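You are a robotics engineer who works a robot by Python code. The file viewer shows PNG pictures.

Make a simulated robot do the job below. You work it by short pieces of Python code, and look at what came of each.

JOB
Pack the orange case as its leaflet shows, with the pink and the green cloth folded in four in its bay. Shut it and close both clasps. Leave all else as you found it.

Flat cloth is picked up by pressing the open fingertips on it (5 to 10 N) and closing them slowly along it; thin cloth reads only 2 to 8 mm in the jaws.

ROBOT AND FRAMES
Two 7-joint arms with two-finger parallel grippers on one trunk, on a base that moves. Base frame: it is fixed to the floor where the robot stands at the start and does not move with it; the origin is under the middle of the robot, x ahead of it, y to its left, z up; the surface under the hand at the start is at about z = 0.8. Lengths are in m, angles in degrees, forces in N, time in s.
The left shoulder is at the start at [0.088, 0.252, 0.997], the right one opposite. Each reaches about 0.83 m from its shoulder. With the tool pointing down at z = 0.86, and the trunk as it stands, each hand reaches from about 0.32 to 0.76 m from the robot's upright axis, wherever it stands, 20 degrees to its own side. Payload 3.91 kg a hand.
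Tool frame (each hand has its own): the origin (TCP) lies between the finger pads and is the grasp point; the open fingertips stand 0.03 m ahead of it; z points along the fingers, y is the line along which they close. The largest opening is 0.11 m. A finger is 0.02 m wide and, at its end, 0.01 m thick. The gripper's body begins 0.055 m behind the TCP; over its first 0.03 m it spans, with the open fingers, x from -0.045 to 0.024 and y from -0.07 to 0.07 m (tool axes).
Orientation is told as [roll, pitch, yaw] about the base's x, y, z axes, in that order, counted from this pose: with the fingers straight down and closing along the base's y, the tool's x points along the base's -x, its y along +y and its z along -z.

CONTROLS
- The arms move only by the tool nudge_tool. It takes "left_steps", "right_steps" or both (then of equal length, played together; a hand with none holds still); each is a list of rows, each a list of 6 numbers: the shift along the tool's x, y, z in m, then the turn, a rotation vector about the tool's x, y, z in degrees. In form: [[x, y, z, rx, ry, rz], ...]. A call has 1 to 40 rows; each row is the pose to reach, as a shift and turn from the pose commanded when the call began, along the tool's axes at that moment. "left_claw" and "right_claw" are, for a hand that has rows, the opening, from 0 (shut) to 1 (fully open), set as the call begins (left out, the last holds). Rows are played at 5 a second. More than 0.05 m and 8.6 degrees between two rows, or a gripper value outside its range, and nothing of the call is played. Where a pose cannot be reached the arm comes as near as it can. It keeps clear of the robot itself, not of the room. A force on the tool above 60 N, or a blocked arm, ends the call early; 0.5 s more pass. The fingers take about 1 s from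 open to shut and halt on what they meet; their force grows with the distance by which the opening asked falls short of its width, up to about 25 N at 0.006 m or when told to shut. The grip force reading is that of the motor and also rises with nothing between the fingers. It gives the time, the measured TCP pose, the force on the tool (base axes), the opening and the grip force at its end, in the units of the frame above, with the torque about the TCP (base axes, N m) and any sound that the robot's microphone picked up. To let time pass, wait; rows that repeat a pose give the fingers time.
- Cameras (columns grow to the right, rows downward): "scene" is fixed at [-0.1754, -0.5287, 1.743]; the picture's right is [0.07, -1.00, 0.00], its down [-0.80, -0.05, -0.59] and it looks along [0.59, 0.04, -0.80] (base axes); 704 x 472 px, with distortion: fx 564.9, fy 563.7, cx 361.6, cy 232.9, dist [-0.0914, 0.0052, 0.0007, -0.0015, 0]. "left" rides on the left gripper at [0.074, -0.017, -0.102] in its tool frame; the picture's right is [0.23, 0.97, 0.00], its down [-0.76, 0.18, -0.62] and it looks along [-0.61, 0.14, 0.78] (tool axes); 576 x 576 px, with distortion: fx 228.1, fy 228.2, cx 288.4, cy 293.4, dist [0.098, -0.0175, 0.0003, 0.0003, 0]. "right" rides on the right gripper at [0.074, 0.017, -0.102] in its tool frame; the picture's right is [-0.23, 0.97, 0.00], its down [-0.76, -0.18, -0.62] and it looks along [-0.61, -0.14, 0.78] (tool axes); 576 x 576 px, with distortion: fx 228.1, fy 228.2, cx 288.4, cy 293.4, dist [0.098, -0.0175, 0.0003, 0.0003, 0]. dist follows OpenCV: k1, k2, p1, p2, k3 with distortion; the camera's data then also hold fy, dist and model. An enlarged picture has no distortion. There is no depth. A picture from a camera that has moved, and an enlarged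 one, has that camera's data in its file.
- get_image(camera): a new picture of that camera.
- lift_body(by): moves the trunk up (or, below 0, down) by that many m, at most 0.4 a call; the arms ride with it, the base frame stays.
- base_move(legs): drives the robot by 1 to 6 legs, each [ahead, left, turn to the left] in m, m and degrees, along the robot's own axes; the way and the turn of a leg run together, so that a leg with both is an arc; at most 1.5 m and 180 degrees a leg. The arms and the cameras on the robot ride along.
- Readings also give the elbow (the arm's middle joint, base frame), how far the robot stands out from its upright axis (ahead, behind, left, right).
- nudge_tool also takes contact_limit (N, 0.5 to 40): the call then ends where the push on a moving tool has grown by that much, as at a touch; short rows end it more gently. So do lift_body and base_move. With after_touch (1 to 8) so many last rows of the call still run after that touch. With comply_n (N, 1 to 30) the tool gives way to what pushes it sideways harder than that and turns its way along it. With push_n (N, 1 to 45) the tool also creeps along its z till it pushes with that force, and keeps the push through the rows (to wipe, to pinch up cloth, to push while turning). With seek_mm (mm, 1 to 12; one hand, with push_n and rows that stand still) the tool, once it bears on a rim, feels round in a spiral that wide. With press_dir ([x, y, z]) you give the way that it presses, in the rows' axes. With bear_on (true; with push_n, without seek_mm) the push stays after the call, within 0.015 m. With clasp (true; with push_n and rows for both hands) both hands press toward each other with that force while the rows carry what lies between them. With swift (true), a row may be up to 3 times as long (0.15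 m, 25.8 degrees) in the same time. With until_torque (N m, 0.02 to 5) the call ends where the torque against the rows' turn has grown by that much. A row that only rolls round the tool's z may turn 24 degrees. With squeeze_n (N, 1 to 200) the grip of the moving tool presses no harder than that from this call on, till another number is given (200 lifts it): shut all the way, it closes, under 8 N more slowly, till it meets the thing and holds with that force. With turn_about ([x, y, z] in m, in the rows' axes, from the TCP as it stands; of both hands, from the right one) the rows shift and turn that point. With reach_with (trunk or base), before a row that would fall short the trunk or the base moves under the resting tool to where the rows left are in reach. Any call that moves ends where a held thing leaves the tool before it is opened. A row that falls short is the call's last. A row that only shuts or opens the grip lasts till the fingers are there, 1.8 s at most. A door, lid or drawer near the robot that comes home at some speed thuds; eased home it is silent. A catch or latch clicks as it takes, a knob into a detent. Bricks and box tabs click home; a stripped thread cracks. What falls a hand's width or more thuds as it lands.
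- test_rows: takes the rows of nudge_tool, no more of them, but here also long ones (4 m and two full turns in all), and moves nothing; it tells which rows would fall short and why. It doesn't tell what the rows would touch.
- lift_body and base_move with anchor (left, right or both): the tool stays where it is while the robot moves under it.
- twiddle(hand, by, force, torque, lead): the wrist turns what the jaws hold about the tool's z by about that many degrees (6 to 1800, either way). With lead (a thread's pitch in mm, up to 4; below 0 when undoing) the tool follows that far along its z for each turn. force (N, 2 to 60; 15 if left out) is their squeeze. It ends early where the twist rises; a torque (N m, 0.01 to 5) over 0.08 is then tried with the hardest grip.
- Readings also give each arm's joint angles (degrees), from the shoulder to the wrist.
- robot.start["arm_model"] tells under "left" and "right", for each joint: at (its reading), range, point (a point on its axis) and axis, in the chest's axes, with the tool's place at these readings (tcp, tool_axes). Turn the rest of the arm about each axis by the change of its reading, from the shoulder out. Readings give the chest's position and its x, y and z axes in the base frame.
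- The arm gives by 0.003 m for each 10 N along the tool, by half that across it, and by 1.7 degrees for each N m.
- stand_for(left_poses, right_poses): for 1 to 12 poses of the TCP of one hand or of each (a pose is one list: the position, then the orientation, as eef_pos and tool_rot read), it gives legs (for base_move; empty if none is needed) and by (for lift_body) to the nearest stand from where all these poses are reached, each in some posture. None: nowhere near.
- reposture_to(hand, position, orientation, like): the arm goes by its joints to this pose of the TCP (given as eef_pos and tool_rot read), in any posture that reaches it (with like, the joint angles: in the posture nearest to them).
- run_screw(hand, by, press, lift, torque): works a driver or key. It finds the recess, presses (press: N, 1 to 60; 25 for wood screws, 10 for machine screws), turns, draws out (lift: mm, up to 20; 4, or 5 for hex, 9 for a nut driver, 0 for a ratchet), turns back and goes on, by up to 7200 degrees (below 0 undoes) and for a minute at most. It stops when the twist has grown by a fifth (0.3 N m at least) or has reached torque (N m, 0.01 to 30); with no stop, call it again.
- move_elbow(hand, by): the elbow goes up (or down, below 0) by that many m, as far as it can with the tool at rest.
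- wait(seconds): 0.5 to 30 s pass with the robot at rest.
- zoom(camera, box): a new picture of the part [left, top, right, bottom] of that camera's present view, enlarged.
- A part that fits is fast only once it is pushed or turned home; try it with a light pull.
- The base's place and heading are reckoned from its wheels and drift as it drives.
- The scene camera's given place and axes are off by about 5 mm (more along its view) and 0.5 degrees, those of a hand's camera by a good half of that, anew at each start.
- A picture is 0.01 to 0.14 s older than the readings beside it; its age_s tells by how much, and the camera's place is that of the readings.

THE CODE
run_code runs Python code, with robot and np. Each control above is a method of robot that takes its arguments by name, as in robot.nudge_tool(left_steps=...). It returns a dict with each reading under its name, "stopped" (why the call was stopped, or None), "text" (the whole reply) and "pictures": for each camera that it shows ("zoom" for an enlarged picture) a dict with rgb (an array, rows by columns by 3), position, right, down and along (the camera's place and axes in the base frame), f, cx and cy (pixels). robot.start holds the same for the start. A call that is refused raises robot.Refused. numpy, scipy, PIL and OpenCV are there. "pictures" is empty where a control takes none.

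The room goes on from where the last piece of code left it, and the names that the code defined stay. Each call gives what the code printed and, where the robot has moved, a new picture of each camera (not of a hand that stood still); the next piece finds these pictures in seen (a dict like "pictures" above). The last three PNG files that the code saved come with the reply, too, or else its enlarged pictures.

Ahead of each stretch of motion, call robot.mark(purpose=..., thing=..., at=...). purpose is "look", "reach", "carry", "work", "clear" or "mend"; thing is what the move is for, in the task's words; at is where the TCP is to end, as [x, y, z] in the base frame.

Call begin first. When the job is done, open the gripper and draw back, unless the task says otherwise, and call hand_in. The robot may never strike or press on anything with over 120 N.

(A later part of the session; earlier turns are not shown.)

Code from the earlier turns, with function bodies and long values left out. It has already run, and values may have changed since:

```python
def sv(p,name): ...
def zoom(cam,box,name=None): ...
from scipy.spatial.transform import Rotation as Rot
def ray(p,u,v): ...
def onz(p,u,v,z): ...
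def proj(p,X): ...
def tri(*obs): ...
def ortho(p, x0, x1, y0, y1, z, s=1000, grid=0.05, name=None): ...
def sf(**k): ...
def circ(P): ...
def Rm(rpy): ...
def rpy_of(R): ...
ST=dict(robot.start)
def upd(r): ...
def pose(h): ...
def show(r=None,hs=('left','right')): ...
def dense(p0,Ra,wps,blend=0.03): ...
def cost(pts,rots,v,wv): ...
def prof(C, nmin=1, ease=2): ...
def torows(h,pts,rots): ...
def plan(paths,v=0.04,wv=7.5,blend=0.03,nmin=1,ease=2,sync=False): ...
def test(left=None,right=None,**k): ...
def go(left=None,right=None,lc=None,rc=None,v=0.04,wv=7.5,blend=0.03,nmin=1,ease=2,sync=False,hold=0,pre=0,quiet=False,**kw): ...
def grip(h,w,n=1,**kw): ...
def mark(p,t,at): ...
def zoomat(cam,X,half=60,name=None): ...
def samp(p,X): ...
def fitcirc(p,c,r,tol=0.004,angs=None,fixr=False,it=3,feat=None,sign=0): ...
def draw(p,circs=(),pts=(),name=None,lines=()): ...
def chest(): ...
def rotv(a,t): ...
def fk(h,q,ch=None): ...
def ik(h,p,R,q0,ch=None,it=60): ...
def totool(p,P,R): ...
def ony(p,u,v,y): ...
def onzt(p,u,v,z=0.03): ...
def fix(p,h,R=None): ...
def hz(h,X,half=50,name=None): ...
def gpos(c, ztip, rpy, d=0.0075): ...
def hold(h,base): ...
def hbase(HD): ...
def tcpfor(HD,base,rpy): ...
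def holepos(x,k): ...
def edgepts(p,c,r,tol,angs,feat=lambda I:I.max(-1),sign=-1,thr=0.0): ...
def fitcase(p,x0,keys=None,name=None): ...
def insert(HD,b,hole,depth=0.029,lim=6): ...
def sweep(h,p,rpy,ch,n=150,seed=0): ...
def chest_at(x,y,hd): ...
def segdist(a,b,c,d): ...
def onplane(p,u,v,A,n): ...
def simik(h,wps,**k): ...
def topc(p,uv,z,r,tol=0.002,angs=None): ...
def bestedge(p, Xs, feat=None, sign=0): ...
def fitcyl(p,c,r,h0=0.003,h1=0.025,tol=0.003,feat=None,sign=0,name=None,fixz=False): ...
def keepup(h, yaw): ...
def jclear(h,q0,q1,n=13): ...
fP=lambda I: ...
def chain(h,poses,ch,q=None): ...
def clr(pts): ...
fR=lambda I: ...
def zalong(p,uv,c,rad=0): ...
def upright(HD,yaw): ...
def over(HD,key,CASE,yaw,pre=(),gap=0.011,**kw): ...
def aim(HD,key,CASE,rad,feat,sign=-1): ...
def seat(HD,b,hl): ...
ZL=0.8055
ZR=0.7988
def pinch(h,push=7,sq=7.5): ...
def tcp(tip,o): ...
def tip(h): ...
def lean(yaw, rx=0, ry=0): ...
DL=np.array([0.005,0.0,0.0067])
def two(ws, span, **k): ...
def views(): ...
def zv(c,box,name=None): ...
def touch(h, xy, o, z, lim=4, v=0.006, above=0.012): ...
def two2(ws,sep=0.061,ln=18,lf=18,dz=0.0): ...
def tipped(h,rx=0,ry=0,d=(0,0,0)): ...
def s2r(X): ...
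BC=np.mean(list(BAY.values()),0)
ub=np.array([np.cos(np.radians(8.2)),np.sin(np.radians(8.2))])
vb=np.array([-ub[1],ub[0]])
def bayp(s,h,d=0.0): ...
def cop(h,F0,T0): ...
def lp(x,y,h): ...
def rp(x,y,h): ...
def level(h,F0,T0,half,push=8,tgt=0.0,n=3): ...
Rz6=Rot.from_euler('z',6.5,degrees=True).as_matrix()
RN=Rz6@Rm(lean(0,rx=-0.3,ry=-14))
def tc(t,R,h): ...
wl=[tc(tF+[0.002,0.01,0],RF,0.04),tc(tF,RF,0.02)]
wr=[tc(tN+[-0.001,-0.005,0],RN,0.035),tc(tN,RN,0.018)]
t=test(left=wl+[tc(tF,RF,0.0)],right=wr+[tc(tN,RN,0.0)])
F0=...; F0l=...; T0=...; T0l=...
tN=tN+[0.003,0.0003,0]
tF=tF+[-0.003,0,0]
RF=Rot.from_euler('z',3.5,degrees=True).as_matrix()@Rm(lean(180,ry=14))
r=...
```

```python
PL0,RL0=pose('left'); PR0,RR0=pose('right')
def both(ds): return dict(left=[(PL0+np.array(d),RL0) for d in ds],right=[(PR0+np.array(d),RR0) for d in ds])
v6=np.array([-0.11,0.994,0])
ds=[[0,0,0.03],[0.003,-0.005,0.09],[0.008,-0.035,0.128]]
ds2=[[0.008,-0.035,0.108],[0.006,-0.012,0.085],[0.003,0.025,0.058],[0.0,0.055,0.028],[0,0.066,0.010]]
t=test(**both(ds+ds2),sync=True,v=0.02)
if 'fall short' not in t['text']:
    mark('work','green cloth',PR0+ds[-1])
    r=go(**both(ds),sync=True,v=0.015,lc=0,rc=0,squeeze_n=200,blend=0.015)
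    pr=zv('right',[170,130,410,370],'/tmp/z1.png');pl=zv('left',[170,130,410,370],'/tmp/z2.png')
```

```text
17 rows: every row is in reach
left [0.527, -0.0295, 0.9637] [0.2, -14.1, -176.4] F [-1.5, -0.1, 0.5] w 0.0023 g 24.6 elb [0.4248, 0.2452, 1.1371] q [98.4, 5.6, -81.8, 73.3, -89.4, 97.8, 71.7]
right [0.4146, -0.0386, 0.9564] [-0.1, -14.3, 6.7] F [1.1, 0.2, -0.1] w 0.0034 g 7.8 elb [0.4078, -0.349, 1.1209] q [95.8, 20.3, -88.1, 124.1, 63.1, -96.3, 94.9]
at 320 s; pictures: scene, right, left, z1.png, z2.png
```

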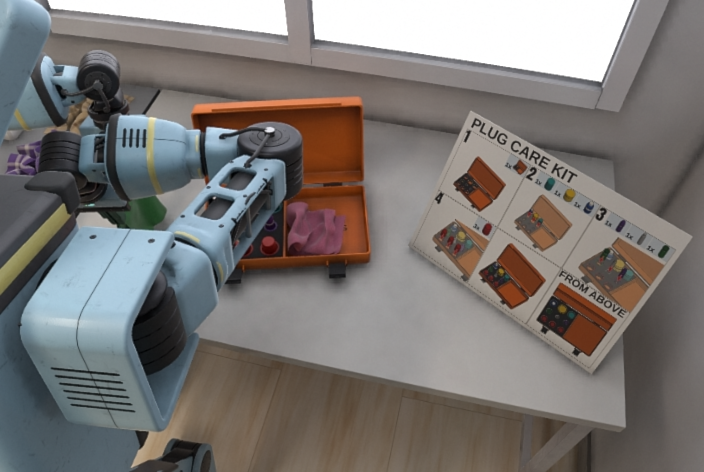

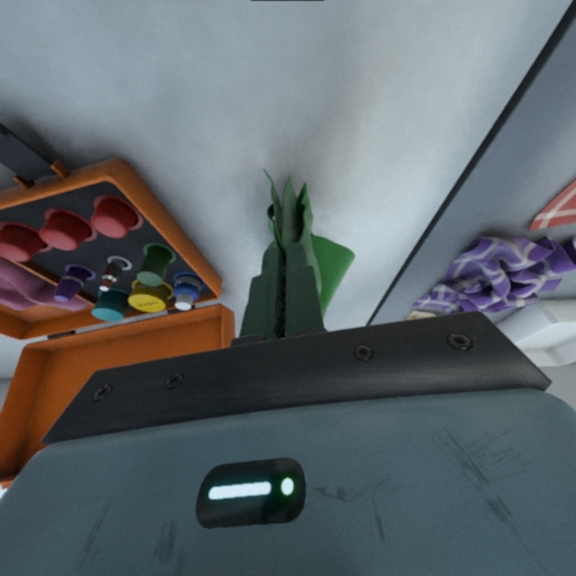

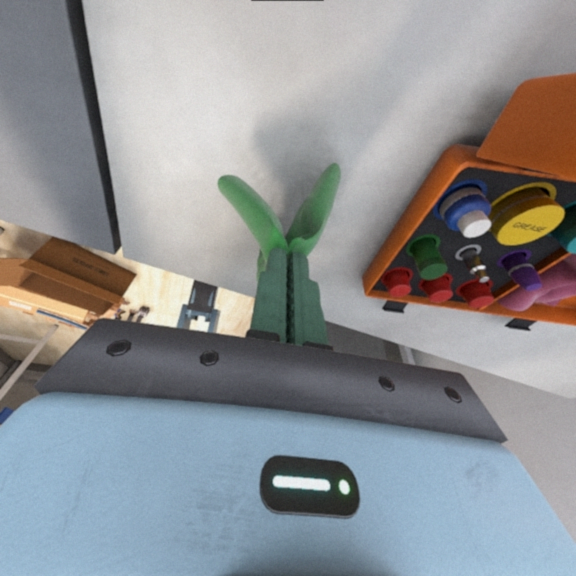

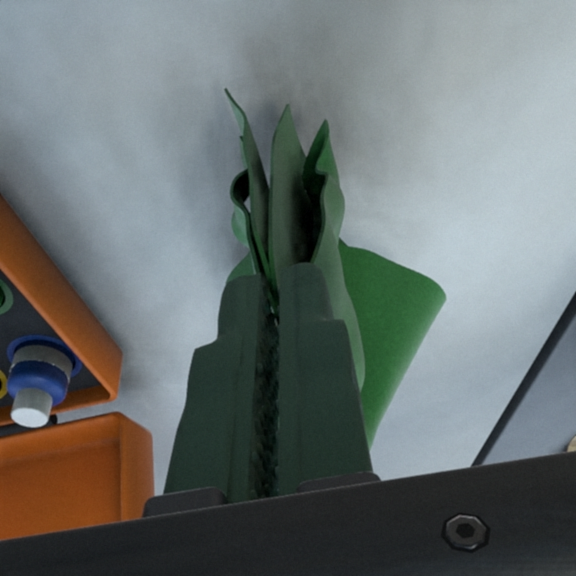

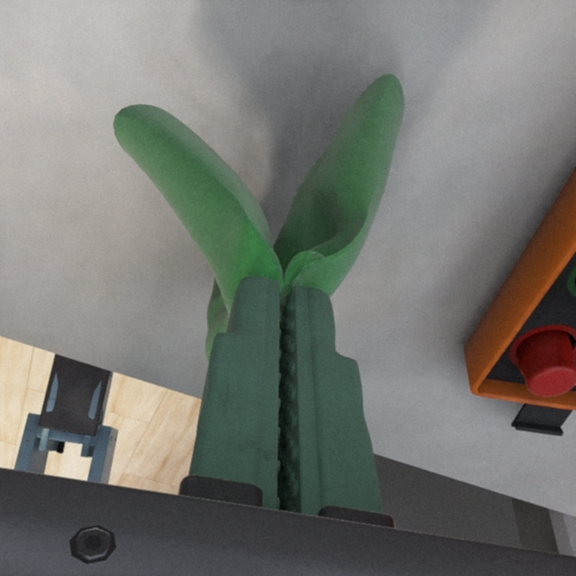

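```python
V=views()
print('left tube end',tri((V['left'],222,180),(V['right'],354,253)),tip('left')-DL)
for z in(0.83,0.84,0.85): print(onz(V['left'],336,165,z))
tL0=PL0+0.03*RL0[:,2]; tR0=PR0+0.03*RR0[:,2]
ax6=(tL0-DL-tR0); ax6[2]=0; ax6/=np.linalg.norm(ax6)
def both(ds):
    o={'left':[],'right':[]}
    for d in ds:
        Q=Rot.from_rotvec(np.radians(d[3])*ax6).as_matrix()
        for h,t,R in(('left',tL0,RL0),('right',tR0,RR0)):
            R2=Q@R; o[h].append((t+np.array(d[:3])-0.03*R2[:,2],R2))
    return o
ds=[[0,0.072,0.125,30]]
ds2=[[0,0.072,0.10,30],[0.002,0.045,0.078,28],[0.005,0.012,0.052,20],[0.008,-0.017,0.026,10],[0.009,-0.028,0.010,4]]
t=test(**both(ds+ds2),sync=True,v=0.02)
if 'fall short' not in t['text']:
    r=go(**both(ds),sync=True,v=0.022,wv=6)
    V=views()
```

```text
left tube end (array([0.5065, 0.0324, 0.8418]), [0.0025, 0.0025]) [ 0.5147 -0.0301  0.9279]
[ 0.5425 -0.0589  0.83  ]
[ 0.5463 -0.0563  0.84  ]
[ 0.5501 -0.0538  0.85  ]
14 rows: every row is in reach
left [0.5189, 0.0636, 0.9599] [-30.6, -12.7, -169.8] F [-0.6, -0.4, 1.0] w 0.0023 g 24.9 elb [0.4301, 0.235, 1.2059] q [112.8, 3.7, -109.3, 72.7, -76.6, 105.4, 73.9]
right [0.4074, 0.0551, 0.9516] [30.6, -13.5, -1.1] F [0.3, 0.0, 0.2] w 0.0031 g 7.3 elb [0.3889, -0.3451, 1.0651] q [84.8, 19.6, -83.4, 122.5, 51.1, -72.4, 97.9]
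at 324 s; pictures: scene, right, left
```

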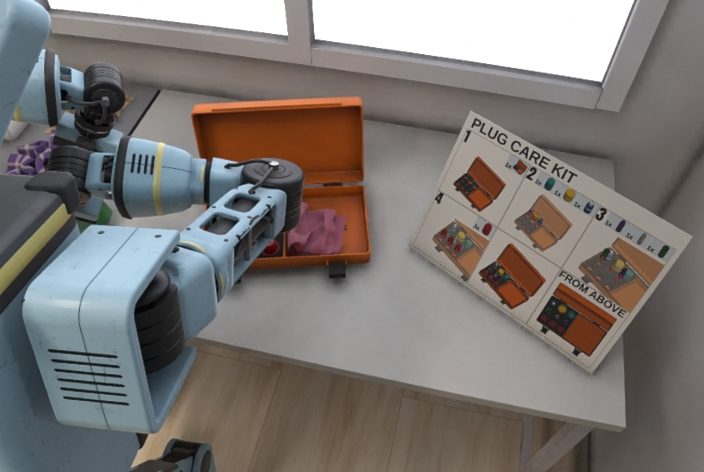

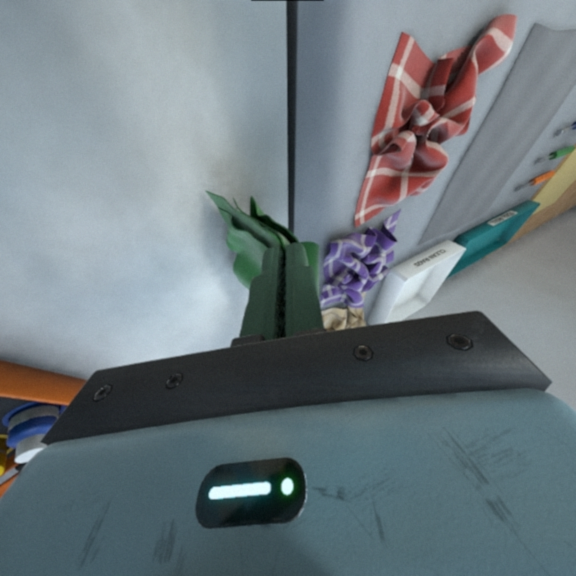

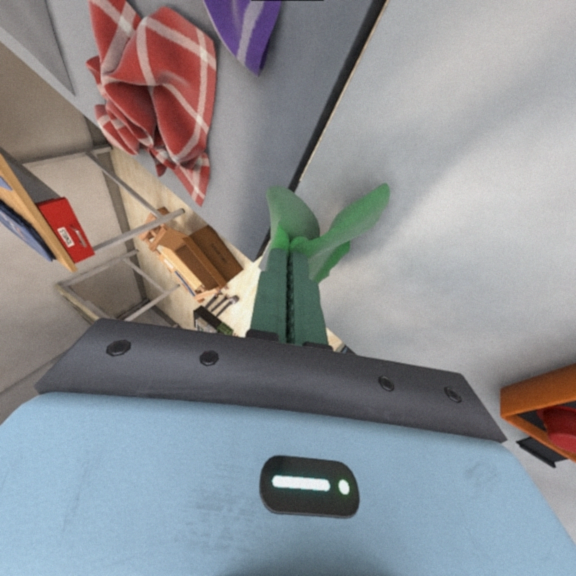

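```python
pr=zv('right',[180,160,350,330],'/tmp/z1.png');pl=zv('left',[240,150,410,320],'/tmp/z2.png')
print(tip('left')-DL,tip('right'))
print('right tube',tri((V['left'],387,186),(V['right'],245,290)))
for z in(0.82,0.83,0.84): print(onz(V['left'],387,186,z),onz(V['left'],270,188,z),onz(V['right'],207,191,z))
```

```text
[0.5056 0.0776 0.928 ] [0.4137 0.0703 0.9265]
right tube (array([0.533 , 0.0558, 0.8202]), [0.001, 0.001])
[0.5328 0.0568 0.82  ] [0.4728 0.1621 0.82  ] [0.4044 0.0584 0.82  ]
[0.5368 0.0563 0.83  ] [0.4796 0.1565 0.83  ] [0.4    0.0566 0.83  ]
[0.5408 0.0557 0.84  ] [0.4865 0.1508 0.84  ] [0.3957 0.0549 0.84  ]
at 324 s; pictures: z1.png, z2.png
```

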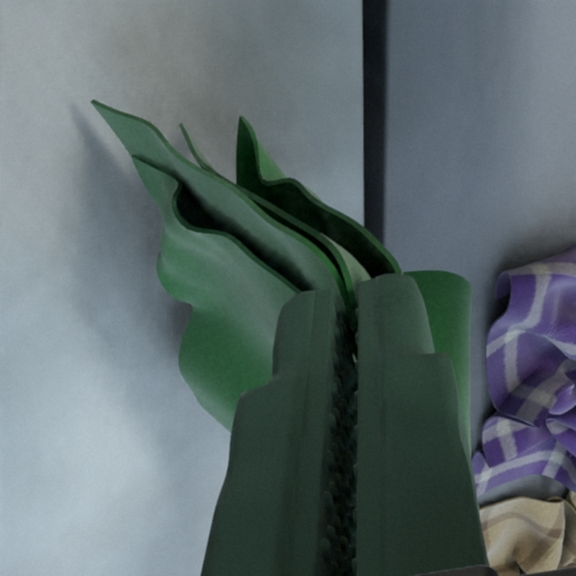

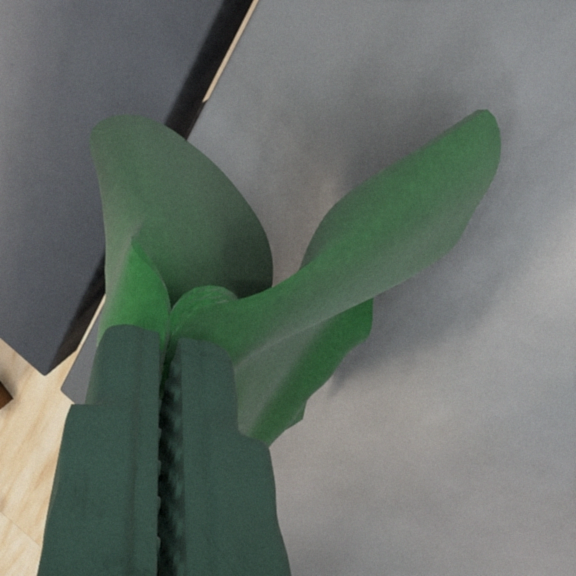

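```python
ds2=[[0,0.068,0.103,28],[0.003,0.032,0.097,22],[0.006,-0.003,0.079,14],[0.009,-0.032,0.050,7],[0.011,-0.047,0.026,3],[0.0115,-0.052,0.012,2]]
t=test(**both(ds2),sync=True,v=0.012,blend=0.01)
if 'fall short' not in t['text']:
    mark('work','green cloth',PR0+ds2[-1][:3])
    r=go(**both(ds2),sync=True,v=0.012,blend=0.01,wv=4)
    V=views()
    ortho(V['right'],0.36,0.58,-0.12,0.14,ZR+0.004,s=2600,grid=0.02,name='/tmp/o1.png')
    ortho(V['left'],0.36,0.58,-0.12,0.14,ZR+0.004,s=2600,grid=0.02,name='/tmp/o2.png')
```

```text
17 rows: every row is in reach
left [0.5301, -0.0483, 0.8504] [-1.9, -14.2, -176.1] F [-0.5, 0.1, 1.2] w 0.0023 g 25.0 elb [0.4188, 0.1961, 1.1288] q [98.8, -2.8, -104.8, 58.7, -79.7, 79.9, 64.1]
right [0.4177, -0.0569, 0.8419] [2.4, -14.7, 6.2] F [0.7, -0.1, 1.0] w 0.0031 g 7.3 elb [0.3759, -0.3769, 1.061] q [84.2, 25.2, -97.0, 118.8, 46.4, -83.7, 90.7]
at 328 s; pictures: scene, right, left, o1.png, o2.png
```

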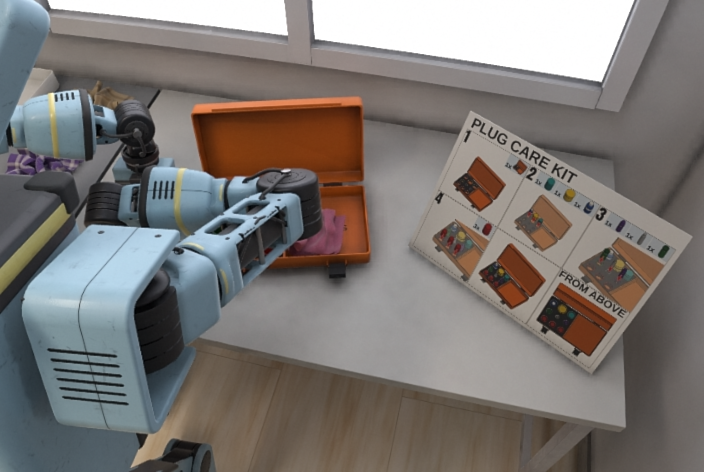

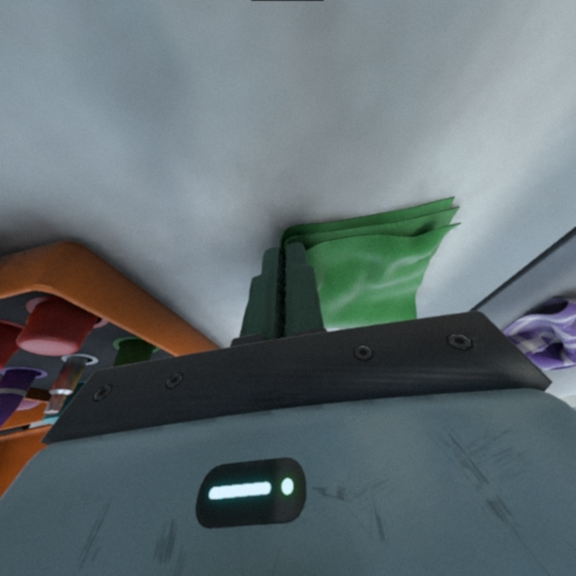

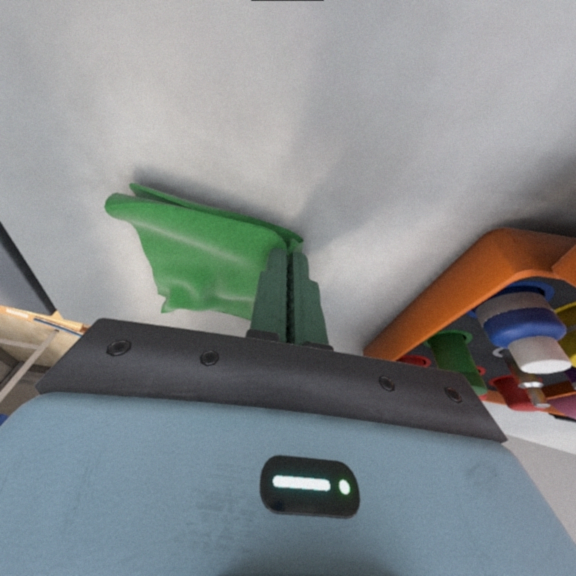

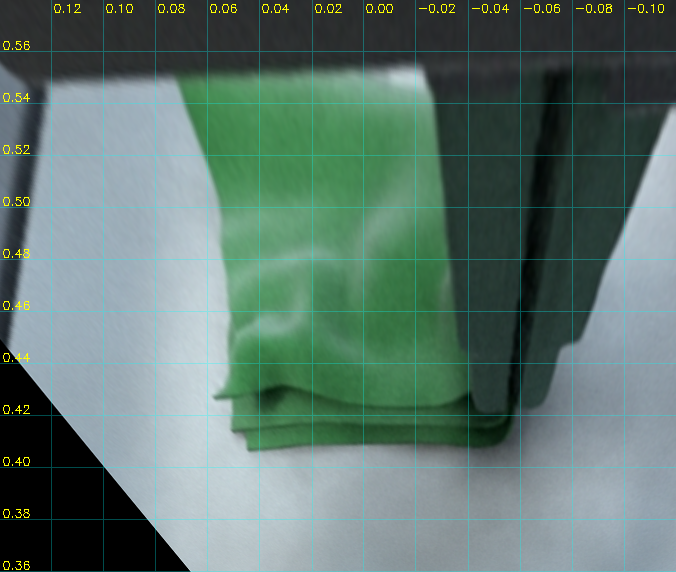

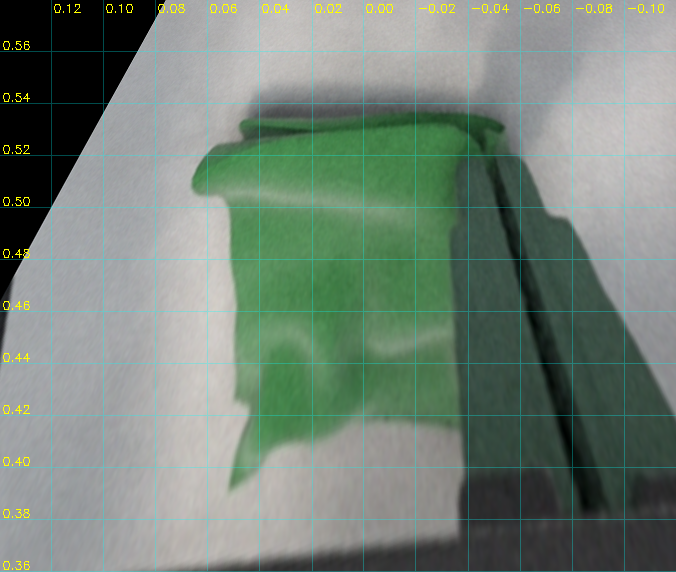

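```python
tl=tip('left');tr=tip('right'); print(tl-DL,tr)
tm=np.array([0.471,tr[1]+(0.471-tr[0])*0.1,tr[2]])
RM=Rot.from_euler('z',6,degrees=True).as_matrix()@Rm(lean(0,ry=-13))
wl=[tipped('left',rx=-1,ry=8),tipped('left',rx=-2,ry=15,d=(0,0,0.002)),tipped('left',rx=-2,ry=15,d=(0,0,0.002))]
wr=[tc(tr+[0.012,0.001,0],RM,0.010),tc(tm+[-0.004,0,0],RM,0.010),tc(tm,RM,0.0)]
t=test(left=wl,right=wr,sync=True,v=0.012,blend=0.008)
if 'fall short' not in t['text']:
    mark('reach','green cloth',wr[-1][0])
    r=go(left=wl,right=wr,sync=True,v=0.012,wv=4,blend=0.008,rc=0.024,pre=1,squeeze_n=200)
    V=views()
    pr=zv('right',[180,130,420,370],'/tmp/z1.png');pl=zv('left',[170,130,410,370],'/tmp/z2.png')
```

```text
[ 0.5177 -0.0478  0.8146] [ 0.4251 -0.0548  0.8129]
7 rows: every row is in reach
left [0.5368, -0.0473, 0.8497] [-1.0, -29.1, -176.3] F [-0.4, -1.1, 1.3] w 0.0023 g 25.2 elb [0.4011, 0.1419, 1.106] q [93.9, -12.3, -100.9, 31.0, -71.0, 93.6, 46.1]
right [0.4648, -0.0507, 0.8417] [-0.2, -13.0, 6.1] F [0.3, 0.0, 0.5] w 0.0242 g 0.0 elb [0.388, -0.3581, 1.072] q [86.9, 21.8, -95.4, 108.4, 52.4, -82.6, 84.2]
at 331 s; pictures: scene, right, left, z1.png, z2.png
```

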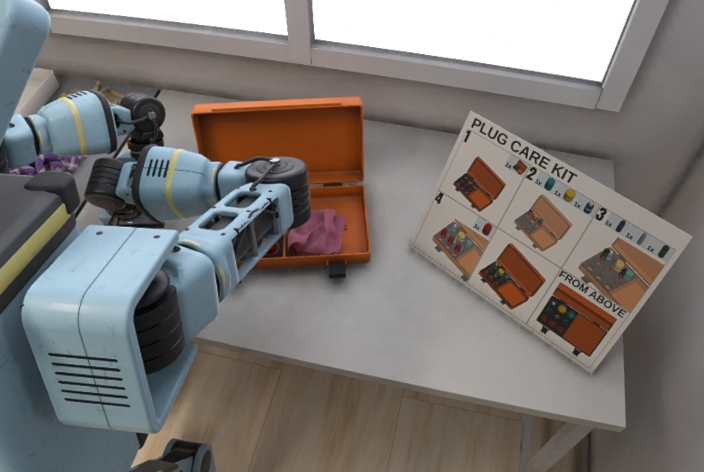

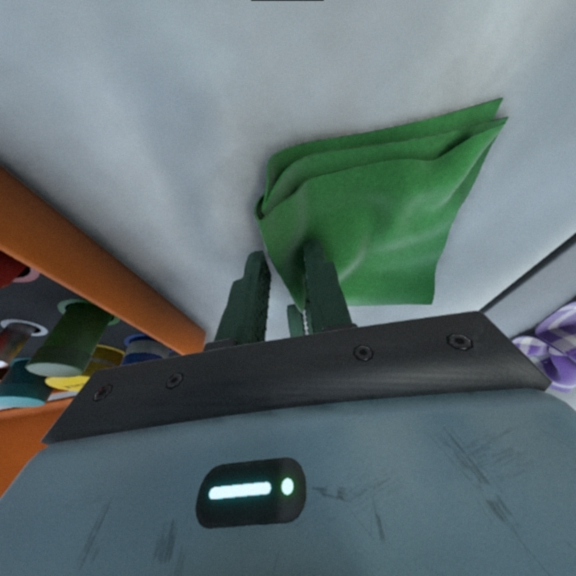

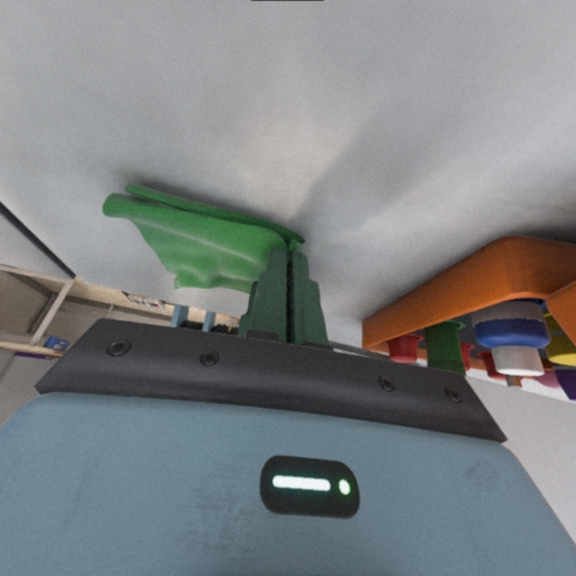

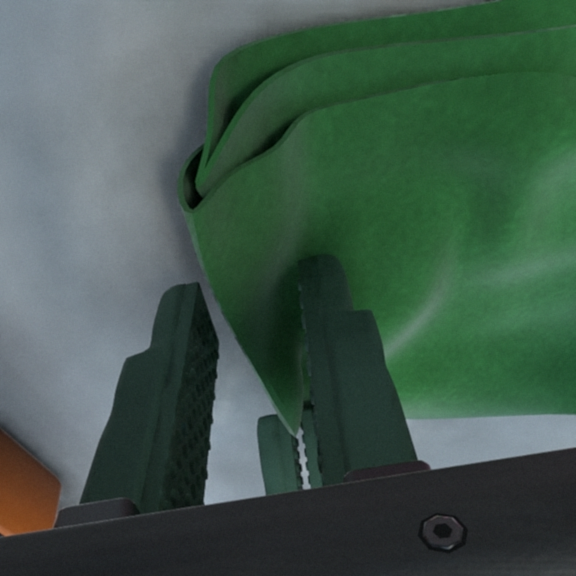

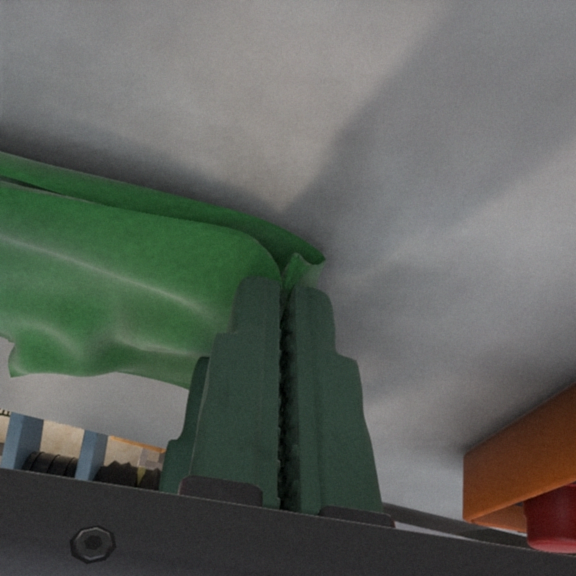

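```python
r=go(right=[tc(tm,RM,-0.004)],v=0.004,ease=1,contact_limit=3)
r=grip('right',0,n=3,squeeze_n=7.5)
pr=zv('right',[180,130,420,370],'/tmp/z1.png')
print(ST['right_gripper_width'])
```

```text
right [0.4636, -0.0505, 0.8383] [-0.2, -13.0, 6.1] F [0.5, 0.1, 0.7] w 0.0242 g 0.1 elb [0.388, -0.3581, 1.0702] q [86.6, 21.8, -95.6, 108.3, 51.9, -82.4, 84.2]
right [0.4635, -0.0504, 0.8386] [-0.1, -13.0, 6.1] F [0.5, 0.4, 1.0] w 0.0042 g 4.6 elb [0.388, -0.3581, 1.0702] q [86.6, 21.8, -95.6, 108.3, 51.9, -82.4, 84.3]
0.0042
at 333 s; pictures: scene, right, z1.png
```

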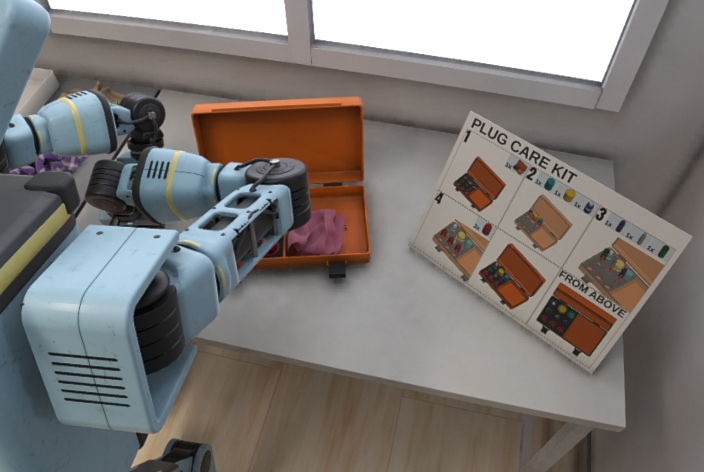

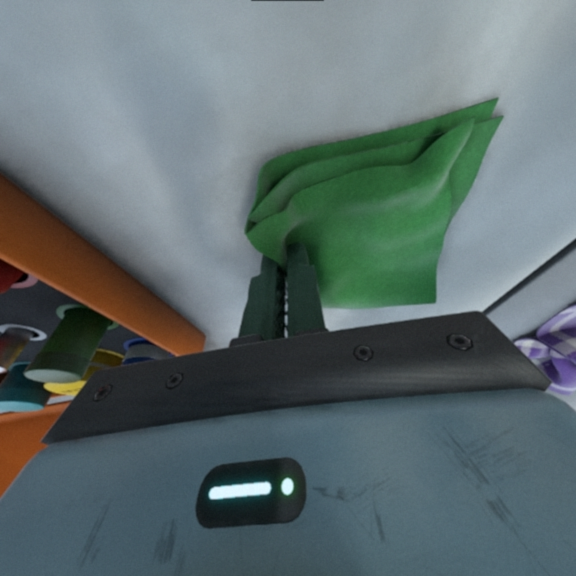

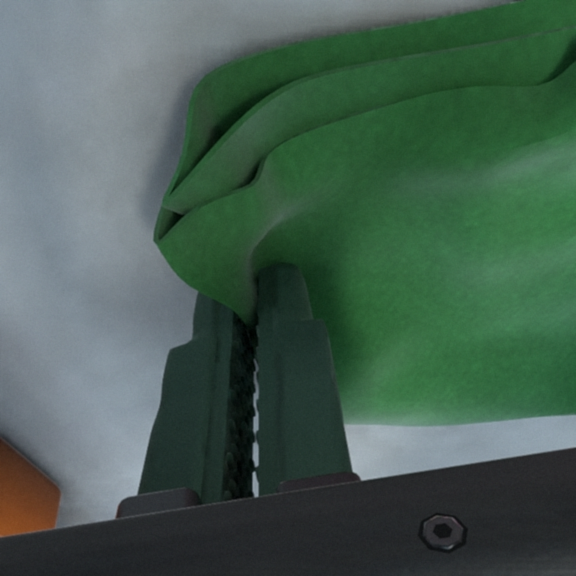

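```python
PL,RL_=pose('left')
oP=lean(150,ry=5)
wl=[(PL-0.035*RL_[:,2],RL_),(np.array([0.555,0.03,0.94]),Rot.from_euler('y',-8,degrees=True).as_matrix()@RL_),(np.array([0.50,0.19,1.0]),oP)]
t=test(left=wl,v=0.035)
if 'fall short' not in t['text']:
    mark('clear','green cloth',wl[-1][0])
    r=go(left=wl,v=0.035,lc=0.024,pre=1,blend=0.02,squeeze_n=200)
    RB=Rot.from_euler('z',8.2,degrees=True).as_matrix()@Rm(lean(0,ry=-13))
    wr=[tc(np.array([0.471,-0.043,ZR]),RM,0.06),tc(np.array([0.473,-0.03,ZR]),RM,0.135),tc(np.array([0.478,-0.07,ZR]),RB,0.205)]
    mark('carry','green cloth',bayp(-0.055,0.02))
    r=go(right=wr,v=0.02,rc=0,squeeze_n=200)
    V=views()
    pr=zv('right',[150,100,430,380],'/tmp/z1.png'); ps=zoom('scene',[80,130,240,290],'/tmp/z2.png')
```

```text
11 rows: every row is in reach
left [0.499, 0.1911, 0.999] [2.8, -4.2, 150.0] F [-0.5, 0.1, 0.9] w 0.0242 g 0.0 elb [0.354, 0.4541, 1.2159] q [114.5, 44.5, -97.9, 108.6, -83.5, 86.5, 33.7]
right [0.4722, -0.0722, 1.0325] [0.1, -13.0, 8.1] F [0.4, -0.1, 0.2] w 0.0031 g 25.1 elb [0.4041, -0.382, 1.1679] q [102.9, 26.1, -79.5, 117.8, 75.2, -97.4, 80.8]
at 340 s; pictures: scene, right, left, z1.png, z2.png
```

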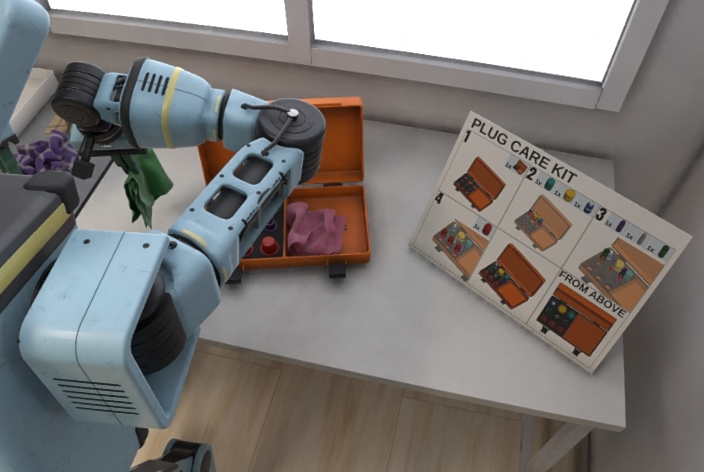

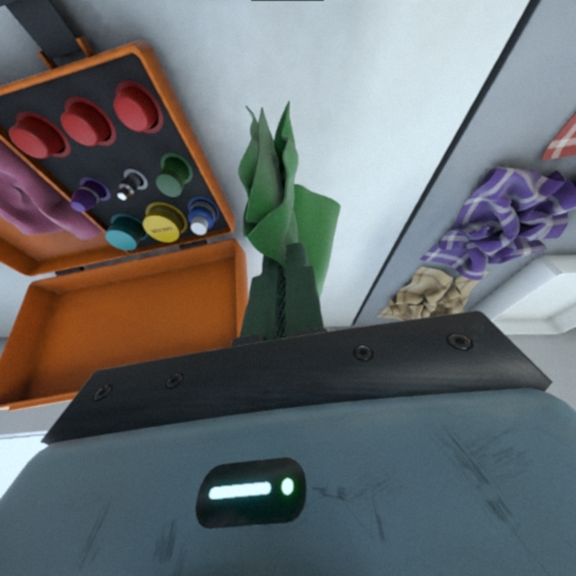

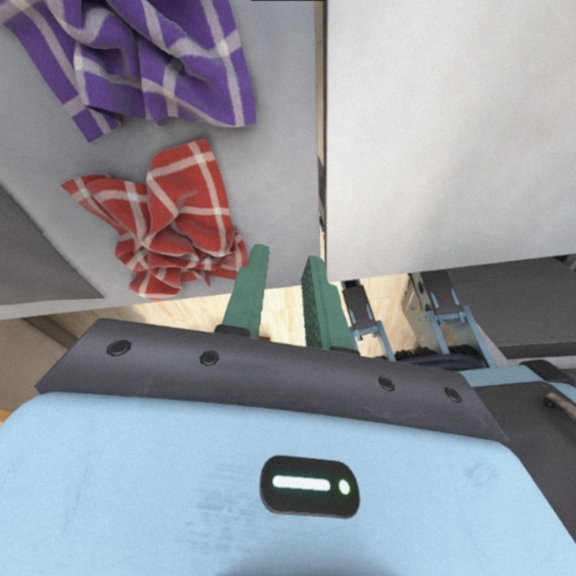

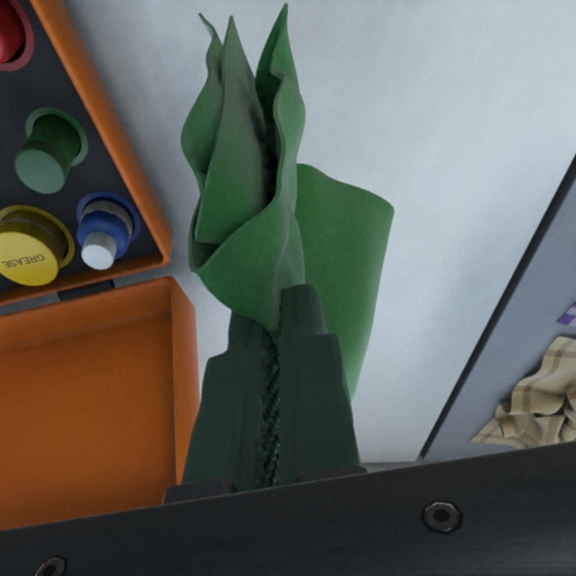

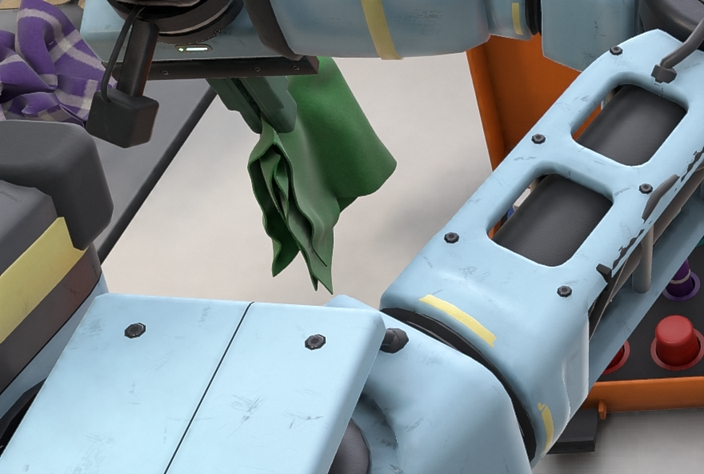

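```python
T=tip('right'); print(T)
for a,b in(((200,14),(331,293)),((232,16),(316,290)),((286,4),(274,277))):
    X,e=tri((pr,*a),(ps,*b)); print((X-T).round(3),e)
o,d=ray(ps,396,165)
for z in np.arange(0.88,0.97,0.015):
    X=onz(ps,396,165,z); print('R',(X-T).round(3),round(np.linalg.norm(X-T),3),proj(pr,X).round(0), ' L',(onz(pr,394,208,z)-T).round(3),round(np.linalg.norm(onz(pr,394,208,z)-T),3))
ps2=zoom('scene',[270,175,380,275],'/tmp/z1.png')
```

```text
[ 0.4789 -0.0712  1.0033]
[-0.052 -0.02  -0.102] [0.0016, 0.0016]
[-0.05  -0.009 -0.102] [0.0019, 0.0019]
[-0.057  0.01  -0.081] [0.0017, 0.0017]
R [ 0.079 -0.022 -0.123] 0.148 [[245. 279.]]  L [ 0.043  0.062 -0.123] 0.145
R [ 0.066 -0.03  -0.108] 0.13 [[228. 279.]]  L [ 0.033  0.059 -0.108] 0.128
R [ 0.053 -0.037 -0.093] 0.114 [[208. 279.]]  L [ 0.024  0.055 -0.093] 0.111
R [ 0.04  -0.045 -0.078] 0.099 [[185. 279.]]  L [ 0.015  0.051 -0.078] 0.095
R [ 0.028 -0.053 -0.063] 0.087 [[158. 279.]]  L [ 0.005  0.047 -0.063] 0.079
R [ 0.015 -0.06  -0.048] 0.078 [[126. 279.]]  L [-0.004  0.044 -0.048] 0.065
at 340 s; pictures: z1.png
```

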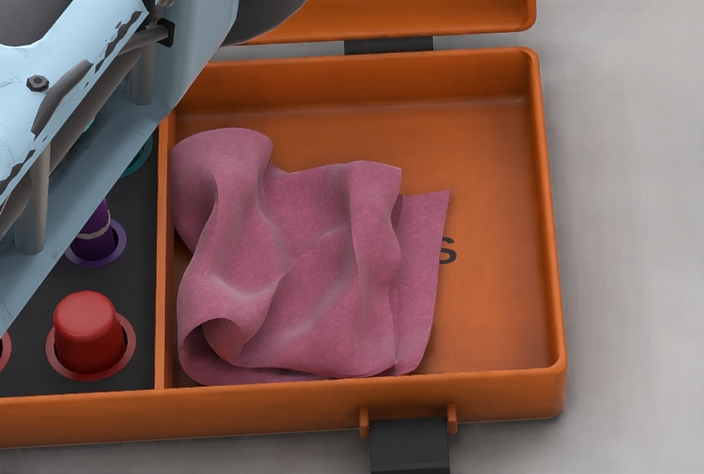

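```python
ub3=np.r_[ub,0]
def bt(s,h,a,d=0.003,yaw=0):
    R=Rot.from_rotvec(np.radians(a)*ub3).as_matrix()@Rot.from_euler('z',yaw,degrees=True).as_matrix()@RB
    t=np.r_[np.array(BC[:2])+s*vb+d*ub,ZR+h]; return (t-0.03*R[:,2],R)
w1=[bt(0.21,0.207,12),bt(0.10,0.178,28),bt(0.085,0.145,30)]
w2=[bt(0.078,0.131,30),bt(0.045,0.122,26),bt(0.005,0.10,20),bt(-0.03,0.065,14),bt(-0.048,0.035,9),bt(-0.053,0.018,6)]
t=test(right=w1+w2,v=0.025)
if 'fall short' not in t['text']:
    r=go(right=w1,v=0.025,wv=5)
    V=views()
    pr=zv('right',[130,80,430,380],'/tmp/z1.png'); ps=zoom('scene',[230,130,390,290],'/tmp/z2.png')
```

```text
22 rows: every row is in reach
right [0.5053, -0.3373, 0.9683] [30.5, -11.2, 1.2] F [0.3, -0.1, 0.3] w 0.0031 g 24.5 elb [0.2019, -0.575, 1.1541] q [82.1, 74.5, -69.6, 108.3, 104.2, -62.4, 22.0]
at 344 s; pictures: scene, right, z1.png, z2.png
```

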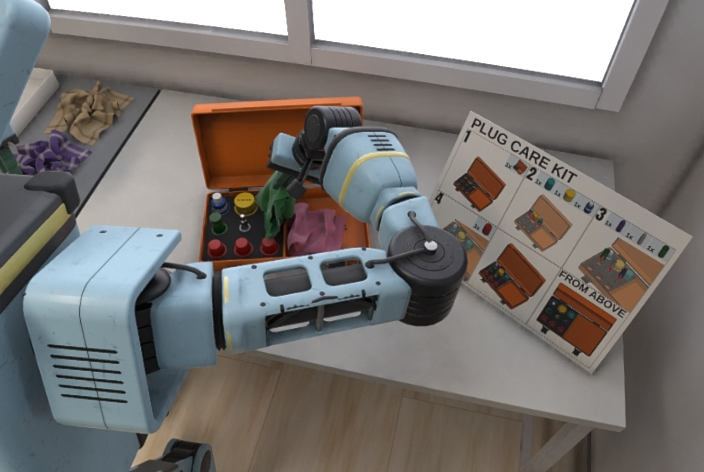

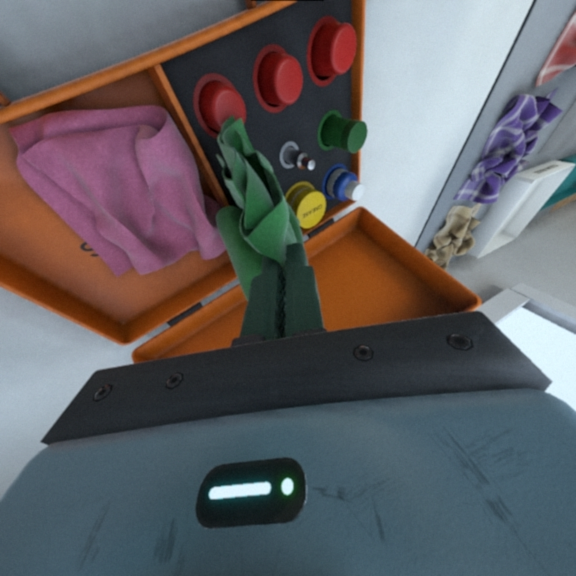

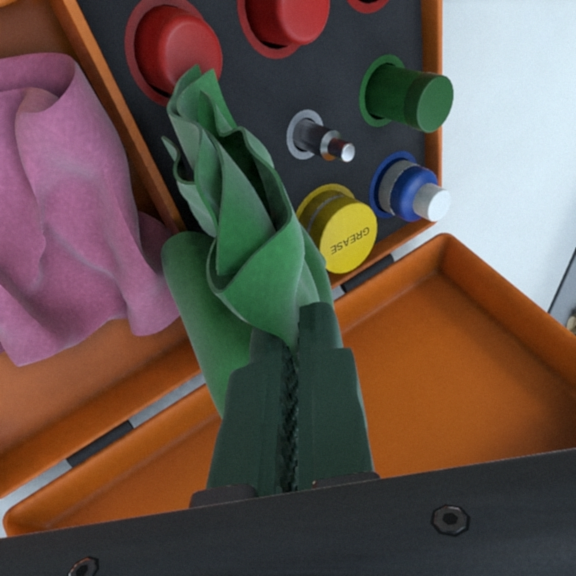

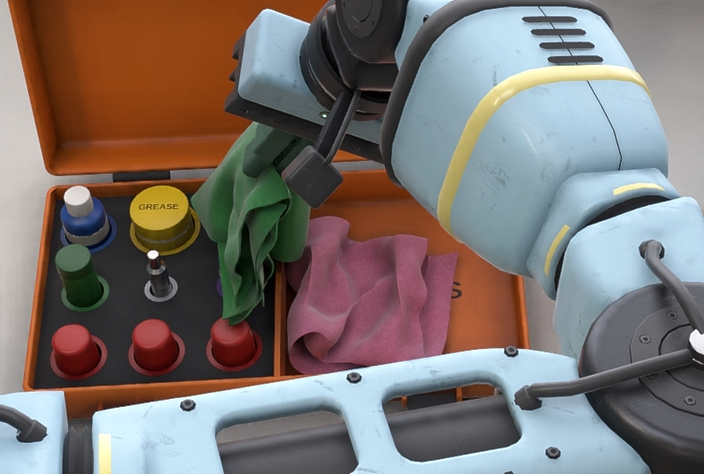

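```python
def sb(X): X=np.array(X); return np.round([(X[:2]-BC[:2])@vb,(X[:2]-BC[:2])@ub,X[2]-ZR],3)
print(sb(tri((pr,178,235),(ps,293,262))[0]),sb(tri((pr,198,66),(ps,230,324))[0]),sb(tip('right')))
w2=[bt(0.072,0.133,29),bt(0.042,0.124,26),bt(0.005,0.102,20),bt(-0.03,0.068,14),bt(-0.048,0.040,9),bt(-0.053,0.024,6)]
mark('carry','green cloth',w2[-1][0])
r=go(right=w2,v=0.012,wv=4,blend=0.01)
V=views()
ortho(V['right'],0.42,0.64,-0.51,-0.29,ZR+0.02,s=3500,grid=0.02,name='/tmp/o1.png')
pr=zv('right',[150,60,530,440],'/tmp/z1.png'); ps=zoom('scene',[250,150,390,290],'/tmp/z2.png')
```

```text
[ 0.073 -0.006  0.061] [ 0.111 -0.054  0.058] [0.085 0.002 0.144]
right [0.5252, -0.4623, 0.852] [6.6, -12.6, 6.8] F [0.4, 0.1, 0.4] w 0.0031 g 24.8 elb [0.204, -0.5701, 1.1309] q [74.5, 72.2, -74.0, 93.8, 82.0, -59.3, 12.6]
at 347 s; pictures: scene, right, o1.png, z1.png, z2.png
```

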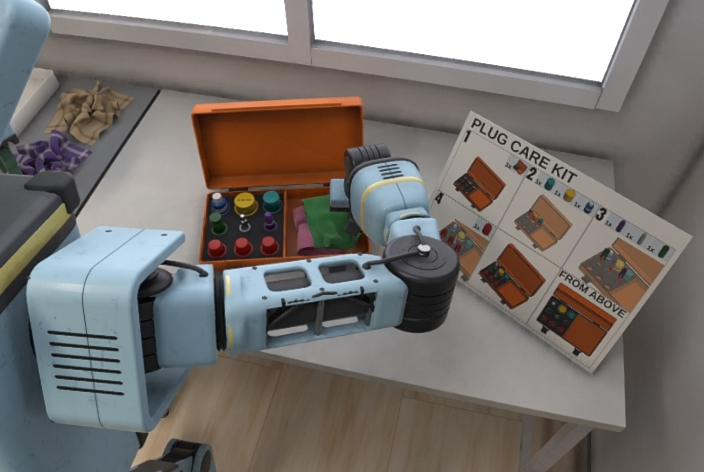

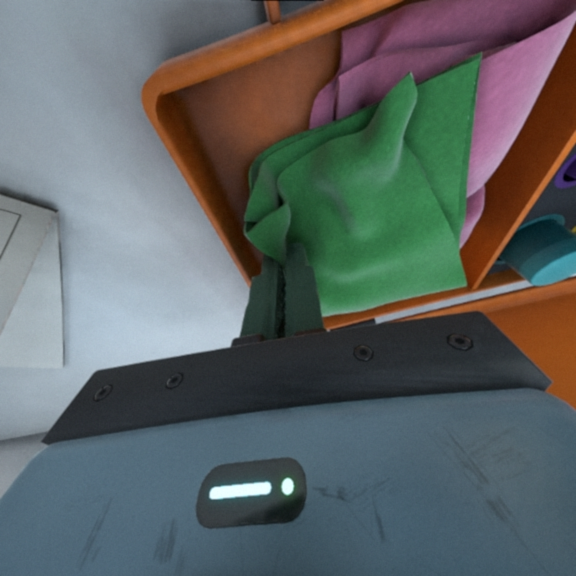

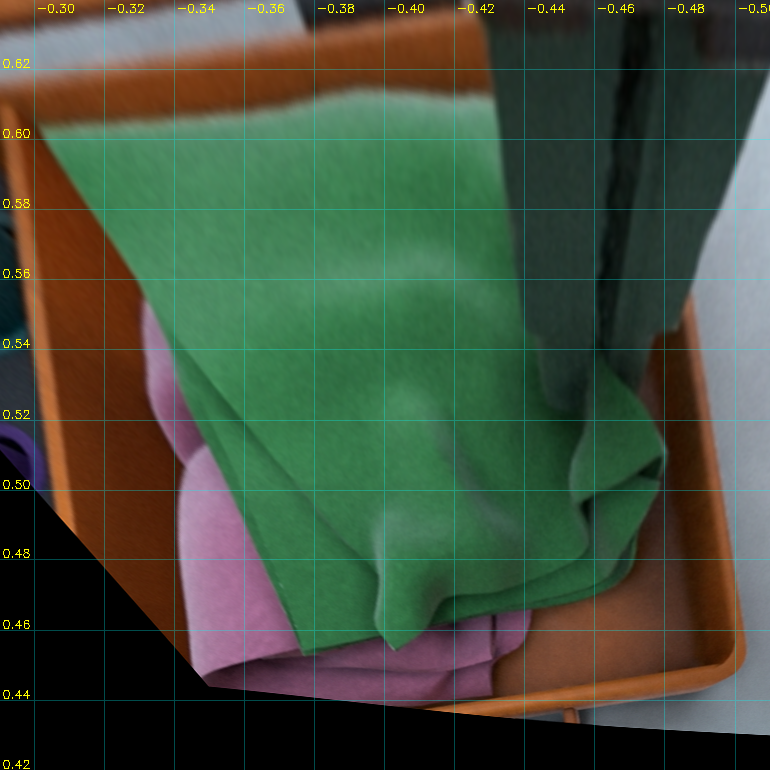

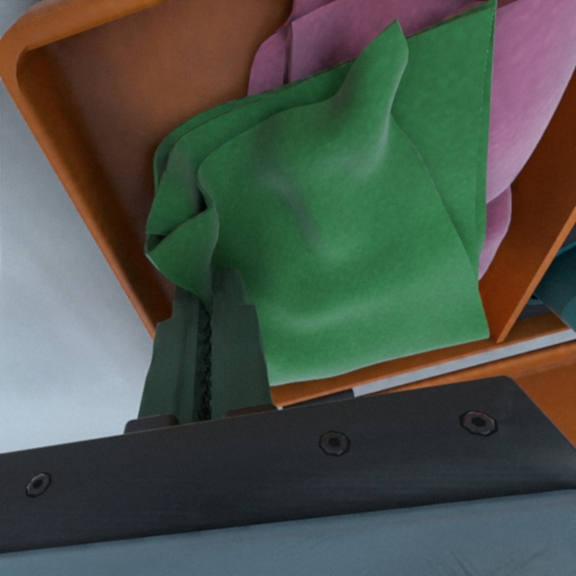

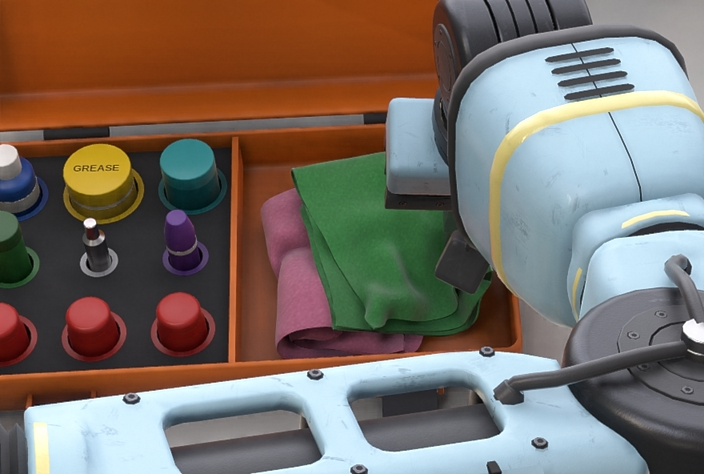

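```python
r=go(right=[bt(-0.047,0.019,8)],v=0.005,ease=1,contact_limit=3)
mark('clear','green cloth',bt(-0.02,0.15,0)[0])
r=go(right=[bt(-0.044,0.021,6)],v=0.002,nmin=3,ease=1,rc=0.02)
r=go(right=[bt(-0.044,0.06,4),bt(-0.035,0.135,0,d=-0.01)],v=0.02)
V=views()
ortho(V['right'],0.42,0.64,-0.51,-0.29,ZR+0.025,s=3500,grid=0.02,name='/tmp/o1.png')
pr=hz('right',np.r_[BC[:2],ZR+0.02],110,'/tmp/z1.png'); ps=zoom('scene',[270,175,380,275],'/tmp/z2.png')
```

```text
right [0.523, -0.4575, 0.8467] [8.0, -13.2, 6.5] F [0.6, -0.4, 0.8] w 0.0031 g 24.9 elb [0.2021, -0.5701, 1.1292] q [73.5, 72.3, -73.9, 94.0, 82.8, -57.6, 12.4]
right [0.523, -0.4538, 0.8493] [6.2, -13.0, 6.9] F [0.4, -0.2, 0.0] w 0.02 g 0.1 elb [0.204, -0.569, 1.1297] q [74.1, 72.1, -74.1, 95.4, 80.1, -58.8, 14.9]
right [0.5085, -0.4435, 0.9629] [0.2, -13.0, 8.2] F [0.6, 0.3, 0.2] w 0.02 g 0.0 elb [0.187, -0.5811, 1.1672] q [84.9, 77.7, -70.6, 109.3, 78.7, -75.1, 23.2]
at 351 s; pictures: scene, right, o1.png, z1.png, z2.png
```

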